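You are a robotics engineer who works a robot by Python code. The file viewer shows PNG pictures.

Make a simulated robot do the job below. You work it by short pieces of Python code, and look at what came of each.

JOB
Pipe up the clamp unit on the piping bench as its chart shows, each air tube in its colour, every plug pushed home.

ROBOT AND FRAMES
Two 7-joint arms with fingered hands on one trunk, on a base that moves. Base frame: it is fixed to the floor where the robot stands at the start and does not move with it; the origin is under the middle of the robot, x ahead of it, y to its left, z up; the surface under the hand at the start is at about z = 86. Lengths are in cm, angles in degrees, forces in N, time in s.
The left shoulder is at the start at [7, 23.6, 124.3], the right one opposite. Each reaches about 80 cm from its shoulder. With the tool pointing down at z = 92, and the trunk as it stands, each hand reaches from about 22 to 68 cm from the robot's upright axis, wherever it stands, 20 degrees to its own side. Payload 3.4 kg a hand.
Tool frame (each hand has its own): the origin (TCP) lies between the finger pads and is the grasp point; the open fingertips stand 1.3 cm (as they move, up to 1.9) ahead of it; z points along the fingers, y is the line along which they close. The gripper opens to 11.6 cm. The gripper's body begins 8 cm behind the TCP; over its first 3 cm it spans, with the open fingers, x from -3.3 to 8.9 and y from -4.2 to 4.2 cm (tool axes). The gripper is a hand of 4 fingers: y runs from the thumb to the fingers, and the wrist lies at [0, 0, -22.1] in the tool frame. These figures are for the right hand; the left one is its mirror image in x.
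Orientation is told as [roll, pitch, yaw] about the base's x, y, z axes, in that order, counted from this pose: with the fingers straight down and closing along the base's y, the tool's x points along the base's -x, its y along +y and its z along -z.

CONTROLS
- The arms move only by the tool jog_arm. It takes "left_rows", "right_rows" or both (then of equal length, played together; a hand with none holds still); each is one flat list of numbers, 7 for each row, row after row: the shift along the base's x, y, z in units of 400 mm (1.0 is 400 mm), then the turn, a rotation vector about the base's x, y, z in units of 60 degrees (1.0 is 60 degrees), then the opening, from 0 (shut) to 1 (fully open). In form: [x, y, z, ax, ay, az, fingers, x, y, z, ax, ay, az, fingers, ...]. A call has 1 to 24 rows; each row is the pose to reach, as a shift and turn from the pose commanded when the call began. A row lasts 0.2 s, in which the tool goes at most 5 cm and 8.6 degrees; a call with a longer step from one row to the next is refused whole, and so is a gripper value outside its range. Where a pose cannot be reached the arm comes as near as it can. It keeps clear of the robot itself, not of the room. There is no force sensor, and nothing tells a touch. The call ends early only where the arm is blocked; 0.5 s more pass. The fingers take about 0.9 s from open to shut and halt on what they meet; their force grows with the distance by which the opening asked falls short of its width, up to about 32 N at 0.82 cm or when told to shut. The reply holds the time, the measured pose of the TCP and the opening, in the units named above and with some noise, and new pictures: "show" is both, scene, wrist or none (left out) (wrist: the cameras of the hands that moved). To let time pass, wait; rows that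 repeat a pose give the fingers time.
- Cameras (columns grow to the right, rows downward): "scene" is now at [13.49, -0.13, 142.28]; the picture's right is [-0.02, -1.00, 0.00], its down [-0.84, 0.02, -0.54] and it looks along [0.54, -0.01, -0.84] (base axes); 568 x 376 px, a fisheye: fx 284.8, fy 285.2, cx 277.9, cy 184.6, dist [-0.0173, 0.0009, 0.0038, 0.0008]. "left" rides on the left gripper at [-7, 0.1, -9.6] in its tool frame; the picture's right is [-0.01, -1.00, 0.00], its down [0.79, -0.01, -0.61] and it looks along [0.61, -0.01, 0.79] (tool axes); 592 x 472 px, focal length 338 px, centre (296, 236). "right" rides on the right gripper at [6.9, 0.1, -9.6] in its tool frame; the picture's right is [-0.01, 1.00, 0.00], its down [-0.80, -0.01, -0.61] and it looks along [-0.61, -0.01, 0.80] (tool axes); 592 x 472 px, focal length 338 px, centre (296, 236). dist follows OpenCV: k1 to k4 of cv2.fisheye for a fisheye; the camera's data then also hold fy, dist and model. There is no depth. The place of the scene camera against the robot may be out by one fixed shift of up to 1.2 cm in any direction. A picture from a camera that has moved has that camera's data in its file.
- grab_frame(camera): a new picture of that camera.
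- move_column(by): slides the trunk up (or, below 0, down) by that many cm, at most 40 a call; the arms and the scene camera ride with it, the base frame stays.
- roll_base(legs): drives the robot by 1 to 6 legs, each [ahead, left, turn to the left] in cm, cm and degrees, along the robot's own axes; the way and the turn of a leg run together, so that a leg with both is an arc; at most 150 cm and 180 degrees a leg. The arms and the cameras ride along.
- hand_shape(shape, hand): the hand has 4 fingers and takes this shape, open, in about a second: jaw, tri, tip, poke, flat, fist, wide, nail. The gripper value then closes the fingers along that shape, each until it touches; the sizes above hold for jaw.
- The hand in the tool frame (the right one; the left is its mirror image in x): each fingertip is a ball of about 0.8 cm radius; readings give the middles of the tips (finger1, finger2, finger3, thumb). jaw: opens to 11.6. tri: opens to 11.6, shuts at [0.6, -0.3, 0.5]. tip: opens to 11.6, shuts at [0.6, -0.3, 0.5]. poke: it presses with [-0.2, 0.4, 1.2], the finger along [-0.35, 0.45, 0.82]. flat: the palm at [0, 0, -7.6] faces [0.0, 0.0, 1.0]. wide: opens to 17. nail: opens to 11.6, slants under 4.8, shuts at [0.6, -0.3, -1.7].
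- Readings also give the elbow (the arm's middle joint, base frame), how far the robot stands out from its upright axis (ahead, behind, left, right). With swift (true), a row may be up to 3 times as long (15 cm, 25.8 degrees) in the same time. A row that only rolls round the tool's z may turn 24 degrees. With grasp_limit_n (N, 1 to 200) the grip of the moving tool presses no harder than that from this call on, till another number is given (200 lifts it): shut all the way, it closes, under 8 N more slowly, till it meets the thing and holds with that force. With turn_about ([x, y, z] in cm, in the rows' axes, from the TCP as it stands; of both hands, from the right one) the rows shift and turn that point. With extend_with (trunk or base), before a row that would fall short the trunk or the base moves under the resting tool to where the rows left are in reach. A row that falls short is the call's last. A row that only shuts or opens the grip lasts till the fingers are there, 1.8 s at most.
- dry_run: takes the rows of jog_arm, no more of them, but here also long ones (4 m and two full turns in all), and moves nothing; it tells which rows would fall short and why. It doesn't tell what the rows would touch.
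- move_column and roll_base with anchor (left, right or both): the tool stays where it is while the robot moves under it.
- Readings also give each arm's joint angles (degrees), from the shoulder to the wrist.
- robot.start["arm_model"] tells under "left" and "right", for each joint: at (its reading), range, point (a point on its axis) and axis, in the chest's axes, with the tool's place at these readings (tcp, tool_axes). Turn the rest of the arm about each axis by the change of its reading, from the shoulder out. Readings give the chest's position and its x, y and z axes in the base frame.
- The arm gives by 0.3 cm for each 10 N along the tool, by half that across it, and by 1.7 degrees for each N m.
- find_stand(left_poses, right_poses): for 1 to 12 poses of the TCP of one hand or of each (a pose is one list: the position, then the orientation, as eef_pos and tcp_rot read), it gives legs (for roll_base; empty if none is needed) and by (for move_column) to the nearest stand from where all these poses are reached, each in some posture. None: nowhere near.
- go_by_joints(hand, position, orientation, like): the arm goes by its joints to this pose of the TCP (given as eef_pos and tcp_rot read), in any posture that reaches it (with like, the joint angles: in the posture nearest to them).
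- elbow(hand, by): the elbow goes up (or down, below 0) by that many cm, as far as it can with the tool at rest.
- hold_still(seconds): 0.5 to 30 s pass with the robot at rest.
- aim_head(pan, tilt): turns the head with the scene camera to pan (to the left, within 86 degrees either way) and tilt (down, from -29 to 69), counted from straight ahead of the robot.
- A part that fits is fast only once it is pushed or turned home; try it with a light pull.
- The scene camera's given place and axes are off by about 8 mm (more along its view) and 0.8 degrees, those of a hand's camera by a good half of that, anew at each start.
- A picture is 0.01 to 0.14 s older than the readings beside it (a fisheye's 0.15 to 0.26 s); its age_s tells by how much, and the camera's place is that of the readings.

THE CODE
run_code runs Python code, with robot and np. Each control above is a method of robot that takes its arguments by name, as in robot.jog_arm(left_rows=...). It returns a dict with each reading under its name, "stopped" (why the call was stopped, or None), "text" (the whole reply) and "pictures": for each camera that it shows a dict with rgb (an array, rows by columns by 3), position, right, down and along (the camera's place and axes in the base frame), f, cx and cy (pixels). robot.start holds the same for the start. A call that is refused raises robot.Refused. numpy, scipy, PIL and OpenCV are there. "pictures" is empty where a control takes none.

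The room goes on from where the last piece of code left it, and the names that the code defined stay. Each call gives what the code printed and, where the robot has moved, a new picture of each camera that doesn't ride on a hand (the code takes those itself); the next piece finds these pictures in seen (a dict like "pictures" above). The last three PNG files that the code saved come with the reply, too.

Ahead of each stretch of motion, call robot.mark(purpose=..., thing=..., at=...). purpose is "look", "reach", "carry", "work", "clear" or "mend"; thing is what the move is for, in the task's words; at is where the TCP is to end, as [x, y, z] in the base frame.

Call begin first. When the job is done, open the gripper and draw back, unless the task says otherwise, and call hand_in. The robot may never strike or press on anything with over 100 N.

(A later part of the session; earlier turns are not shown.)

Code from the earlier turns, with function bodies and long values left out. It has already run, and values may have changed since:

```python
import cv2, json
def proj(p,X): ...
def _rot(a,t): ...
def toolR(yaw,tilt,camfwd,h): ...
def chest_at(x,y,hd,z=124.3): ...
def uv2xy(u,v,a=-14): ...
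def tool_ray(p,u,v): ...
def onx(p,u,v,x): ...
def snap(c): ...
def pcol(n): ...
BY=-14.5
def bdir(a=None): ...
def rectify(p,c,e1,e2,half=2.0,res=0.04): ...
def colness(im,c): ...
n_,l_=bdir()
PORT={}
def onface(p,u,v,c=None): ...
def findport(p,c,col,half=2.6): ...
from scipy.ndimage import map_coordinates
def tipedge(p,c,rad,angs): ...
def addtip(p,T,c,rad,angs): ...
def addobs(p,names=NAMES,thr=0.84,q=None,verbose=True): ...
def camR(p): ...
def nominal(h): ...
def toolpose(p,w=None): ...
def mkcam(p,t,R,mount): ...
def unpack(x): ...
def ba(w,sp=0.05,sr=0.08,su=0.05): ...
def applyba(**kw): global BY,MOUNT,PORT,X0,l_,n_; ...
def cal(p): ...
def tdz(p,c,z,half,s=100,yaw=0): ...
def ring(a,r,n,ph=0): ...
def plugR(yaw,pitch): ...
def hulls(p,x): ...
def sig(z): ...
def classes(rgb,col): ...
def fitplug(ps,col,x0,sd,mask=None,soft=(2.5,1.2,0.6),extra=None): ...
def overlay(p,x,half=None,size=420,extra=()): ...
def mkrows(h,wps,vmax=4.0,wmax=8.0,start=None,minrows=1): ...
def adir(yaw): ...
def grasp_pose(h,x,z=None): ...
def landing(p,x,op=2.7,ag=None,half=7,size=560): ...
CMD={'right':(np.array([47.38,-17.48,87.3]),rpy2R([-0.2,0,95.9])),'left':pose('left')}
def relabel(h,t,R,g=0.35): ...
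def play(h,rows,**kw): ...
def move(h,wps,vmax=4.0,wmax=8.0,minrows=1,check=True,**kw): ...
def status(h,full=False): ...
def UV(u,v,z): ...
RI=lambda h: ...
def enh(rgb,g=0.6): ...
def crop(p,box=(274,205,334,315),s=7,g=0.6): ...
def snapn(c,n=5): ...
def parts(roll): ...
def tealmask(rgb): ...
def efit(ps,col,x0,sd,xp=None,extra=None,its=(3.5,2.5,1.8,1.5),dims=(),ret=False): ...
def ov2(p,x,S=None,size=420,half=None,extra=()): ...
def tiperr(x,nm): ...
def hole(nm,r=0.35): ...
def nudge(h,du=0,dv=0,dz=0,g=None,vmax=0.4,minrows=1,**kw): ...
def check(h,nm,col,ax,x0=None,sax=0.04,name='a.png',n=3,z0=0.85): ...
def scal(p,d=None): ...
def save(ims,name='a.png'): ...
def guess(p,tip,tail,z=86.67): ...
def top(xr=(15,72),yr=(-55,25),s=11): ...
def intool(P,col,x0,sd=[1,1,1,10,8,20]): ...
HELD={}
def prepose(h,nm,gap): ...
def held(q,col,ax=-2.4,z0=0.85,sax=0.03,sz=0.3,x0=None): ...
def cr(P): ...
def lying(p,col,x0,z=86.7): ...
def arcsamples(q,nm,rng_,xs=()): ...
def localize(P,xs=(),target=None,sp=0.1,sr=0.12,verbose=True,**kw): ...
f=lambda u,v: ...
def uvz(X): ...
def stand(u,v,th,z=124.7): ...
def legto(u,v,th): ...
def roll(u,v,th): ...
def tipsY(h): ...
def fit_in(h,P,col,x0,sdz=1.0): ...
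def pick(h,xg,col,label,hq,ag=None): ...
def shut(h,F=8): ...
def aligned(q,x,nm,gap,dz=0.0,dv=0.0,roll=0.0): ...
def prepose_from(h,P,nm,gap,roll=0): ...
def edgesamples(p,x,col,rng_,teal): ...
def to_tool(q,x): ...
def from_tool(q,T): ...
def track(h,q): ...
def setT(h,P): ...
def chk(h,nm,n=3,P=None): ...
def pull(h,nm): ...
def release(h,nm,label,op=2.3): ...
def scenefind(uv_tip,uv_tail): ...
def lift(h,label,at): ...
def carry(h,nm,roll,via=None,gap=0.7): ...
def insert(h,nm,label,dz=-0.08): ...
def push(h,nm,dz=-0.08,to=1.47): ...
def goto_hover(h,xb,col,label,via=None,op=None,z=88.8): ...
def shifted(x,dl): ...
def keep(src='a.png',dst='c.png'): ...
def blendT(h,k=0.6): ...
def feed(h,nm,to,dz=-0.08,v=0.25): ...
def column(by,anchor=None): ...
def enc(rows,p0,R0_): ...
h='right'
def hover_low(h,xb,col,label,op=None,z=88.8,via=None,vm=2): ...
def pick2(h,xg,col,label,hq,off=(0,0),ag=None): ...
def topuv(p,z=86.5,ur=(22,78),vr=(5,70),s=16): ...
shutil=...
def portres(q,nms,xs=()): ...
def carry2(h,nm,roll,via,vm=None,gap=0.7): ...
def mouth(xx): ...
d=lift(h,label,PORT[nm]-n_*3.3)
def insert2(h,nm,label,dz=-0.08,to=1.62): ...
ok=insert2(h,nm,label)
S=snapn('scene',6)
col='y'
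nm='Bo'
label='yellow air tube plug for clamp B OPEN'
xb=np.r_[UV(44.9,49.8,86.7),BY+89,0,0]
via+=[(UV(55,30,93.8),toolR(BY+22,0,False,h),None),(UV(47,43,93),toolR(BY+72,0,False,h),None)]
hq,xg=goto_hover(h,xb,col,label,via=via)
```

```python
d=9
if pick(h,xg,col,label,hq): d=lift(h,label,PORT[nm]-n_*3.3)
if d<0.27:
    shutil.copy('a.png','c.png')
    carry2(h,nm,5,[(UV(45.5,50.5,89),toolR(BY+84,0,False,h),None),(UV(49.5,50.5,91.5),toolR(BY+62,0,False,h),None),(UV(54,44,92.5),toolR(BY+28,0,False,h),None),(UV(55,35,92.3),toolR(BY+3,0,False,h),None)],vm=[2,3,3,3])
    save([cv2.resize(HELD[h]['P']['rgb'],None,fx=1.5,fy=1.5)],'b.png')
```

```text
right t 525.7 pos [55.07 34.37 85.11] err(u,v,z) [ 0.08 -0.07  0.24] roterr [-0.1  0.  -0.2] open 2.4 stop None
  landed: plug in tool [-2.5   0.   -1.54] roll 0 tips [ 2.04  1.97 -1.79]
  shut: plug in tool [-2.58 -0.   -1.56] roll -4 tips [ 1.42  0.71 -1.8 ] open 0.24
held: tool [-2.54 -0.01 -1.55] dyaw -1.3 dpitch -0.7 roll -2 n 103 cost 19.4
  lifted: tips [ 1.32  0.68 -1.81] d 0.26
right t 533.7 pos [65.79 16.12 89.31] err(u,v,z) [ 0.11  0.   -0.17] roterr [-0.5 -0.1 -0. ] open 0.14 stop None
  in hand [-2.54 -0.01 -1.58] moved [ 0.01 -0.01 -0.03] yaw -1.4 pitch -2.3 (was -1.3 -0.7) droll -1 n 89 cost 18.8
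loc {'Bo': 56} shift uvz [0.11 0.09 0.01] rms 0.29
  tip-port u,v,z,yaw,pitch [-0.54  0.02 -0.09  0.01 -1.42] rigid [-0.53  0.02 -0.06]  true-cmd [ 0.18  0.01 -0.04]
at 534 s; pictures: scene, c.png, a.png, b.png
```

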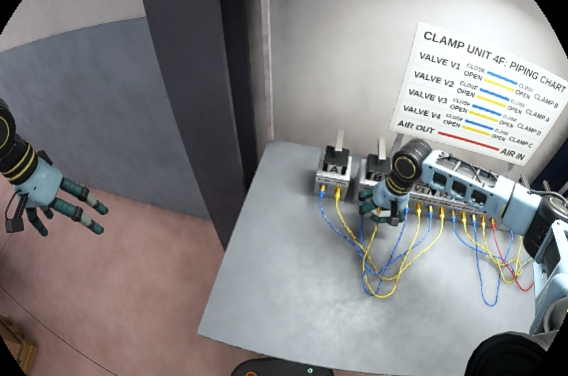

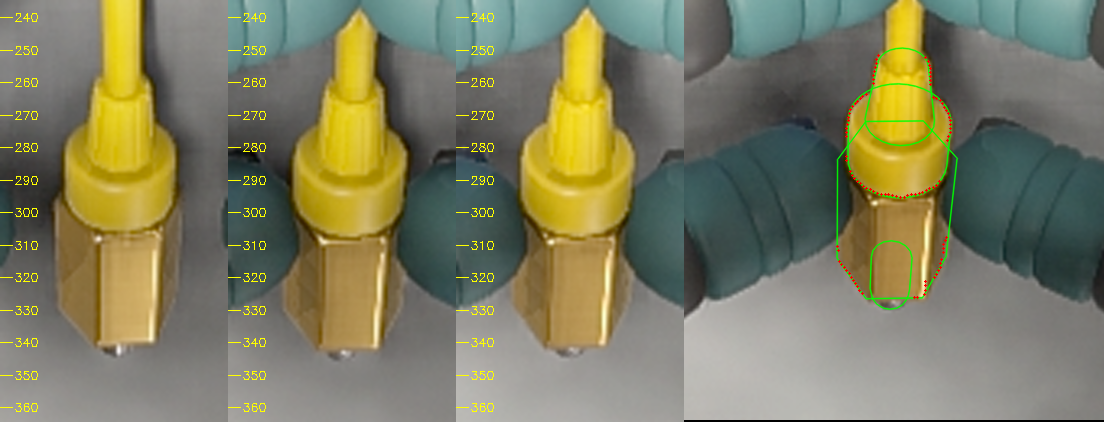

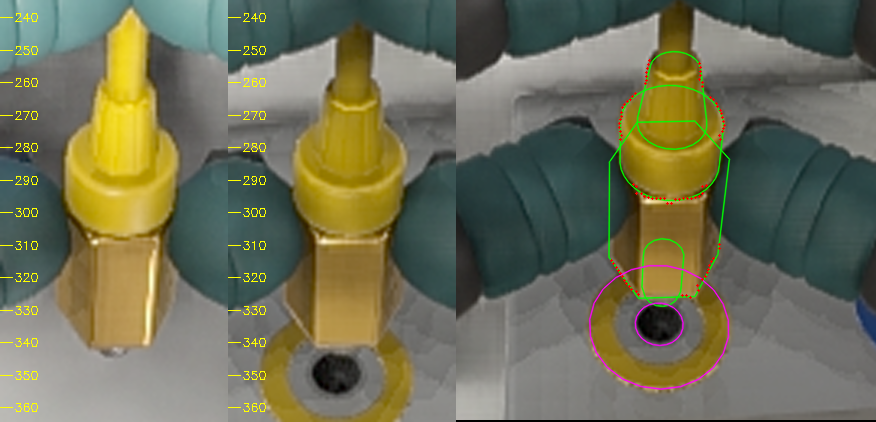

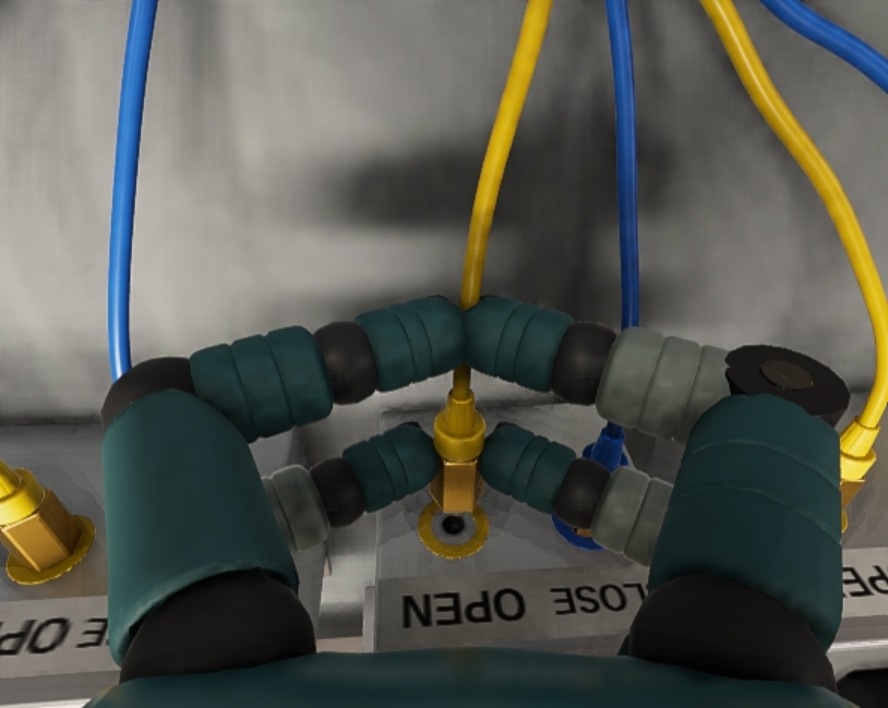

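```python
ok=insert2(h,nm,label,to=1.58);print(ok)
```

```text
right t 535.0 pos [66.55 15.78 89.24] err(u,v,z) [ 0.03 -0.12 -0.18] roterr [-0.1 -0.2 -0.1] open 0.14 stop None
  in hand [-2.54  0.   -1.61] moved [-0.    0.02 -0.04] yaw -0.8 pitch -2.3 (was -1.3 -1.7) droll 1 n 91 cost 18.3
loc {'Bo': 42} shift uvz [ 0.01  0.16 -0.  ] rms 0.23
  tip-port u,v,z,yaw,pitch [ 0.28  0.07 -0.08  0.55 -0.48] rigid [ 0.29  0.04 -0.11]  true-cmd [ 0.11  0.07 -0.07]
right t 537.1 pos [67.64 15.57 89.45] err(u,v,z) [-0.16  0.01  0.01] roterr [-0.2 -0.4 -0.1] open 0.13 stop None
  in hand [-2.54 -0.01 -1.45] moved [ 0.   -0.    0.12] yaw -0.7 pitch -4.5 (was -1.3 -1.7) droll -4 n 81 cost 18.2
no ports
  tip-port u,v,z,yaw,pitch [ 1.24 -0.03 -0.18  0.9  -2.51] rigid [ 1.24 -0.07  0.03]  true-cmd [-0.22  0.    0.03]
  in hand [-2.54 -0.04 -1.51] moved [-0.   -0.02  0.06] yaw -1.1 pitch -4.6 (was -1.3 -1.7) droll 0 n 87 cost 22.2
loc {'Bo': 16} shift uvz [ 0.    0.07 -0.  ] rms 0.17
  tip-port u,v,z,yaw,pitch [ 1.13  0.   -0.14  0.49 -2.76] rigid [1.13 0.01 0.02]  true-cmd [0.35 0.08 0.03]
  pull test True
True
at 538 s; pictures: scene, a.png
```

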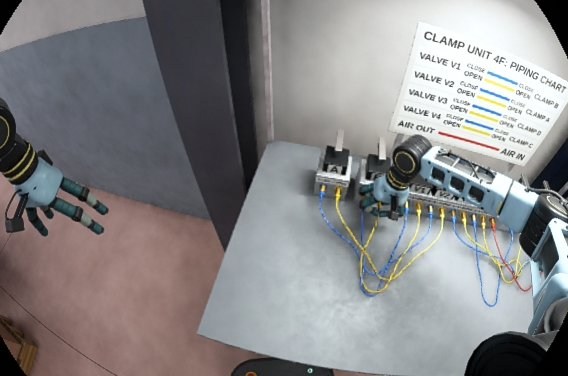

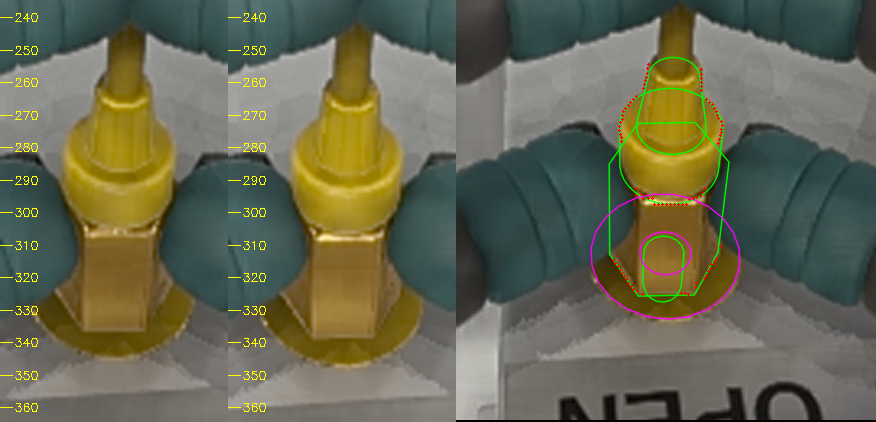

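```python
wp=release(h,nm,label)
end=UV(41,10,108);robot.mark(purpose="clear",thing=label,at=end.tolist())
move(h,wp+[(UV(55,28,97),RI(h),3.5/11.6),(end,RI(h),1.0)],vmax=[1.3,3.5,4]);status(h)
H=snapn(h,6);save([cv2.resize(H['rgb'],None,fx=2.3,fy=2.3,interpolation=cv2.INTER_CUBIC)],'a.png')
S=snapn('scene',8);save([cv2.resize(S['rgb'][:340,260:],None,fx=3.4,fy=3.4,interpolation=cv2.INTER_CUBIC)],'b.png')
```

```text
right t 542.8 pos [ 42.45  -0.93 107.9 ] err(u,v,z) [ 0.29 -0.11 -0.1 ] roterr [-0.1 -0.2 -0.1] open 11.58 stop None
at 543 s; pictures: scene, a.png, b.png
```

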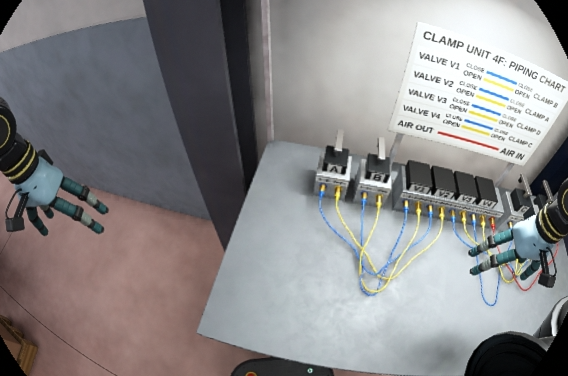

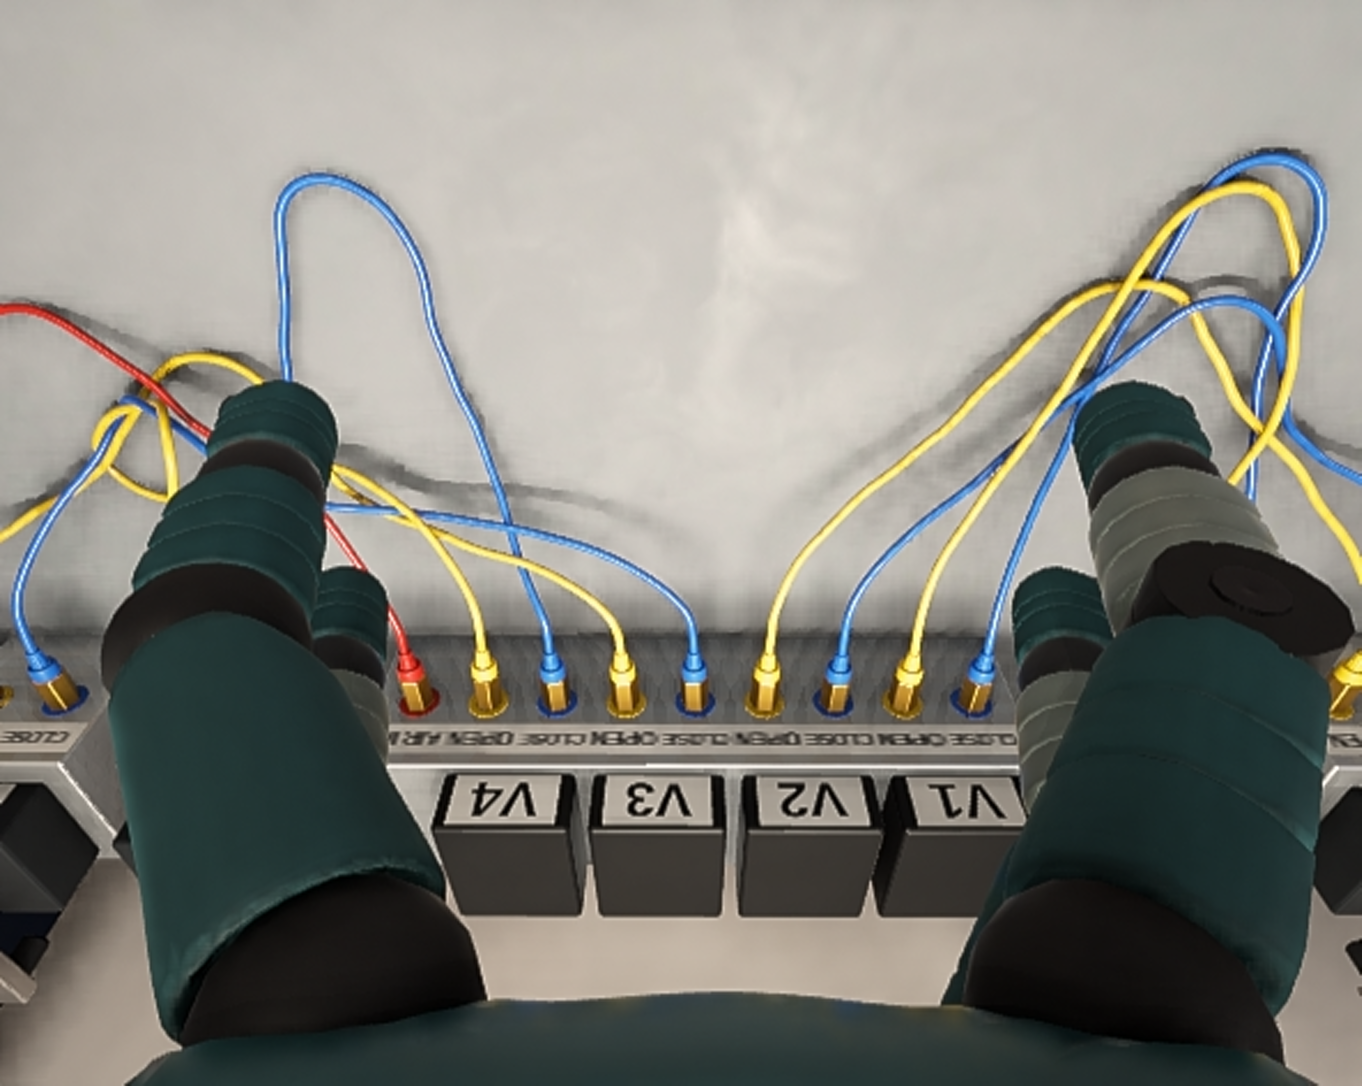

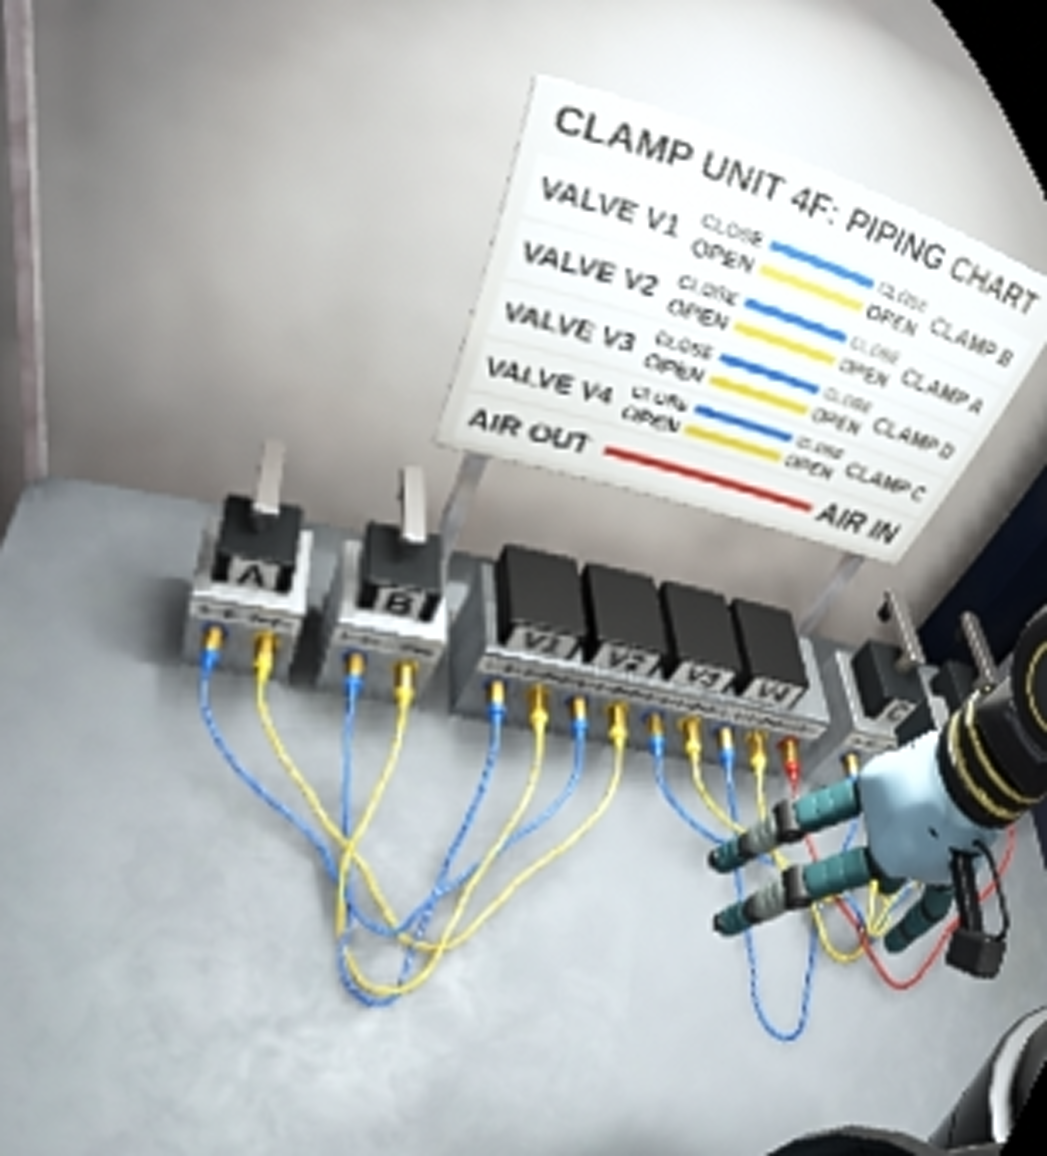

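```python
hq=cal(H)
im=cv2.resize(enh(H['rgb'],0.8)[270:325,160:445],None,fx=4.8,fy=4.8,interpolation=cv2.INTER_CUBIC)
save([im],'a.png')
for k in ['IN','V4o','V4c','V3o','V3c','V2o','V2c','V1o','V1c']:
    c_=pcol(k);m=colness(H['rgb'],c_)
    # rear edge of the cap: where the silhouette widens, along the plug's axis
    s=np.arange(1.5,4.5,0.02);w=[]
    for si in s:
        X=PORT[k]-n_*si+np.outer(np.linspace(-1,1,41),l_);U=proj(hq,X);w.append(np.clip(map_coordinates(m,U.T[::-1],order=1)/0.45,0,1).sum()*0.05)
    w=np.array(w);j=np.where(w>0.8)[0];print(k,'cap ends %.2f cm from the face'%s[j.max()])
```

```text
IN cap ends 4.48 cm from the face
V4o cap ends 4.48 cm from the face
V4c cap ends 3.74 cm from the face
V3o cap ends 4.48 cm from the face
V3c cap ends 3.80 cm from the face
V2o cap ends 4.48 cm from the face
V2c cap ends 3.62 cm from the face
V1o cap ends 4.48 cm from the face
V1c cap ends 3.78 cm from the face
at 543 s; pictures: a.png
```

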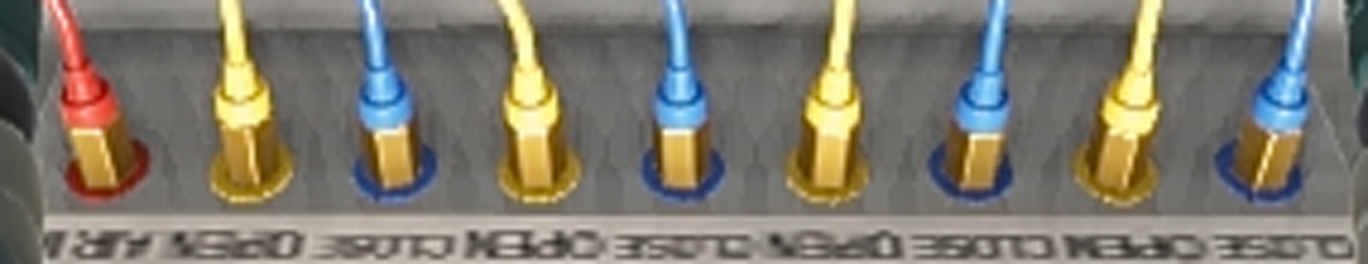

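Request:
hand_in()

```text
Handed in.
```

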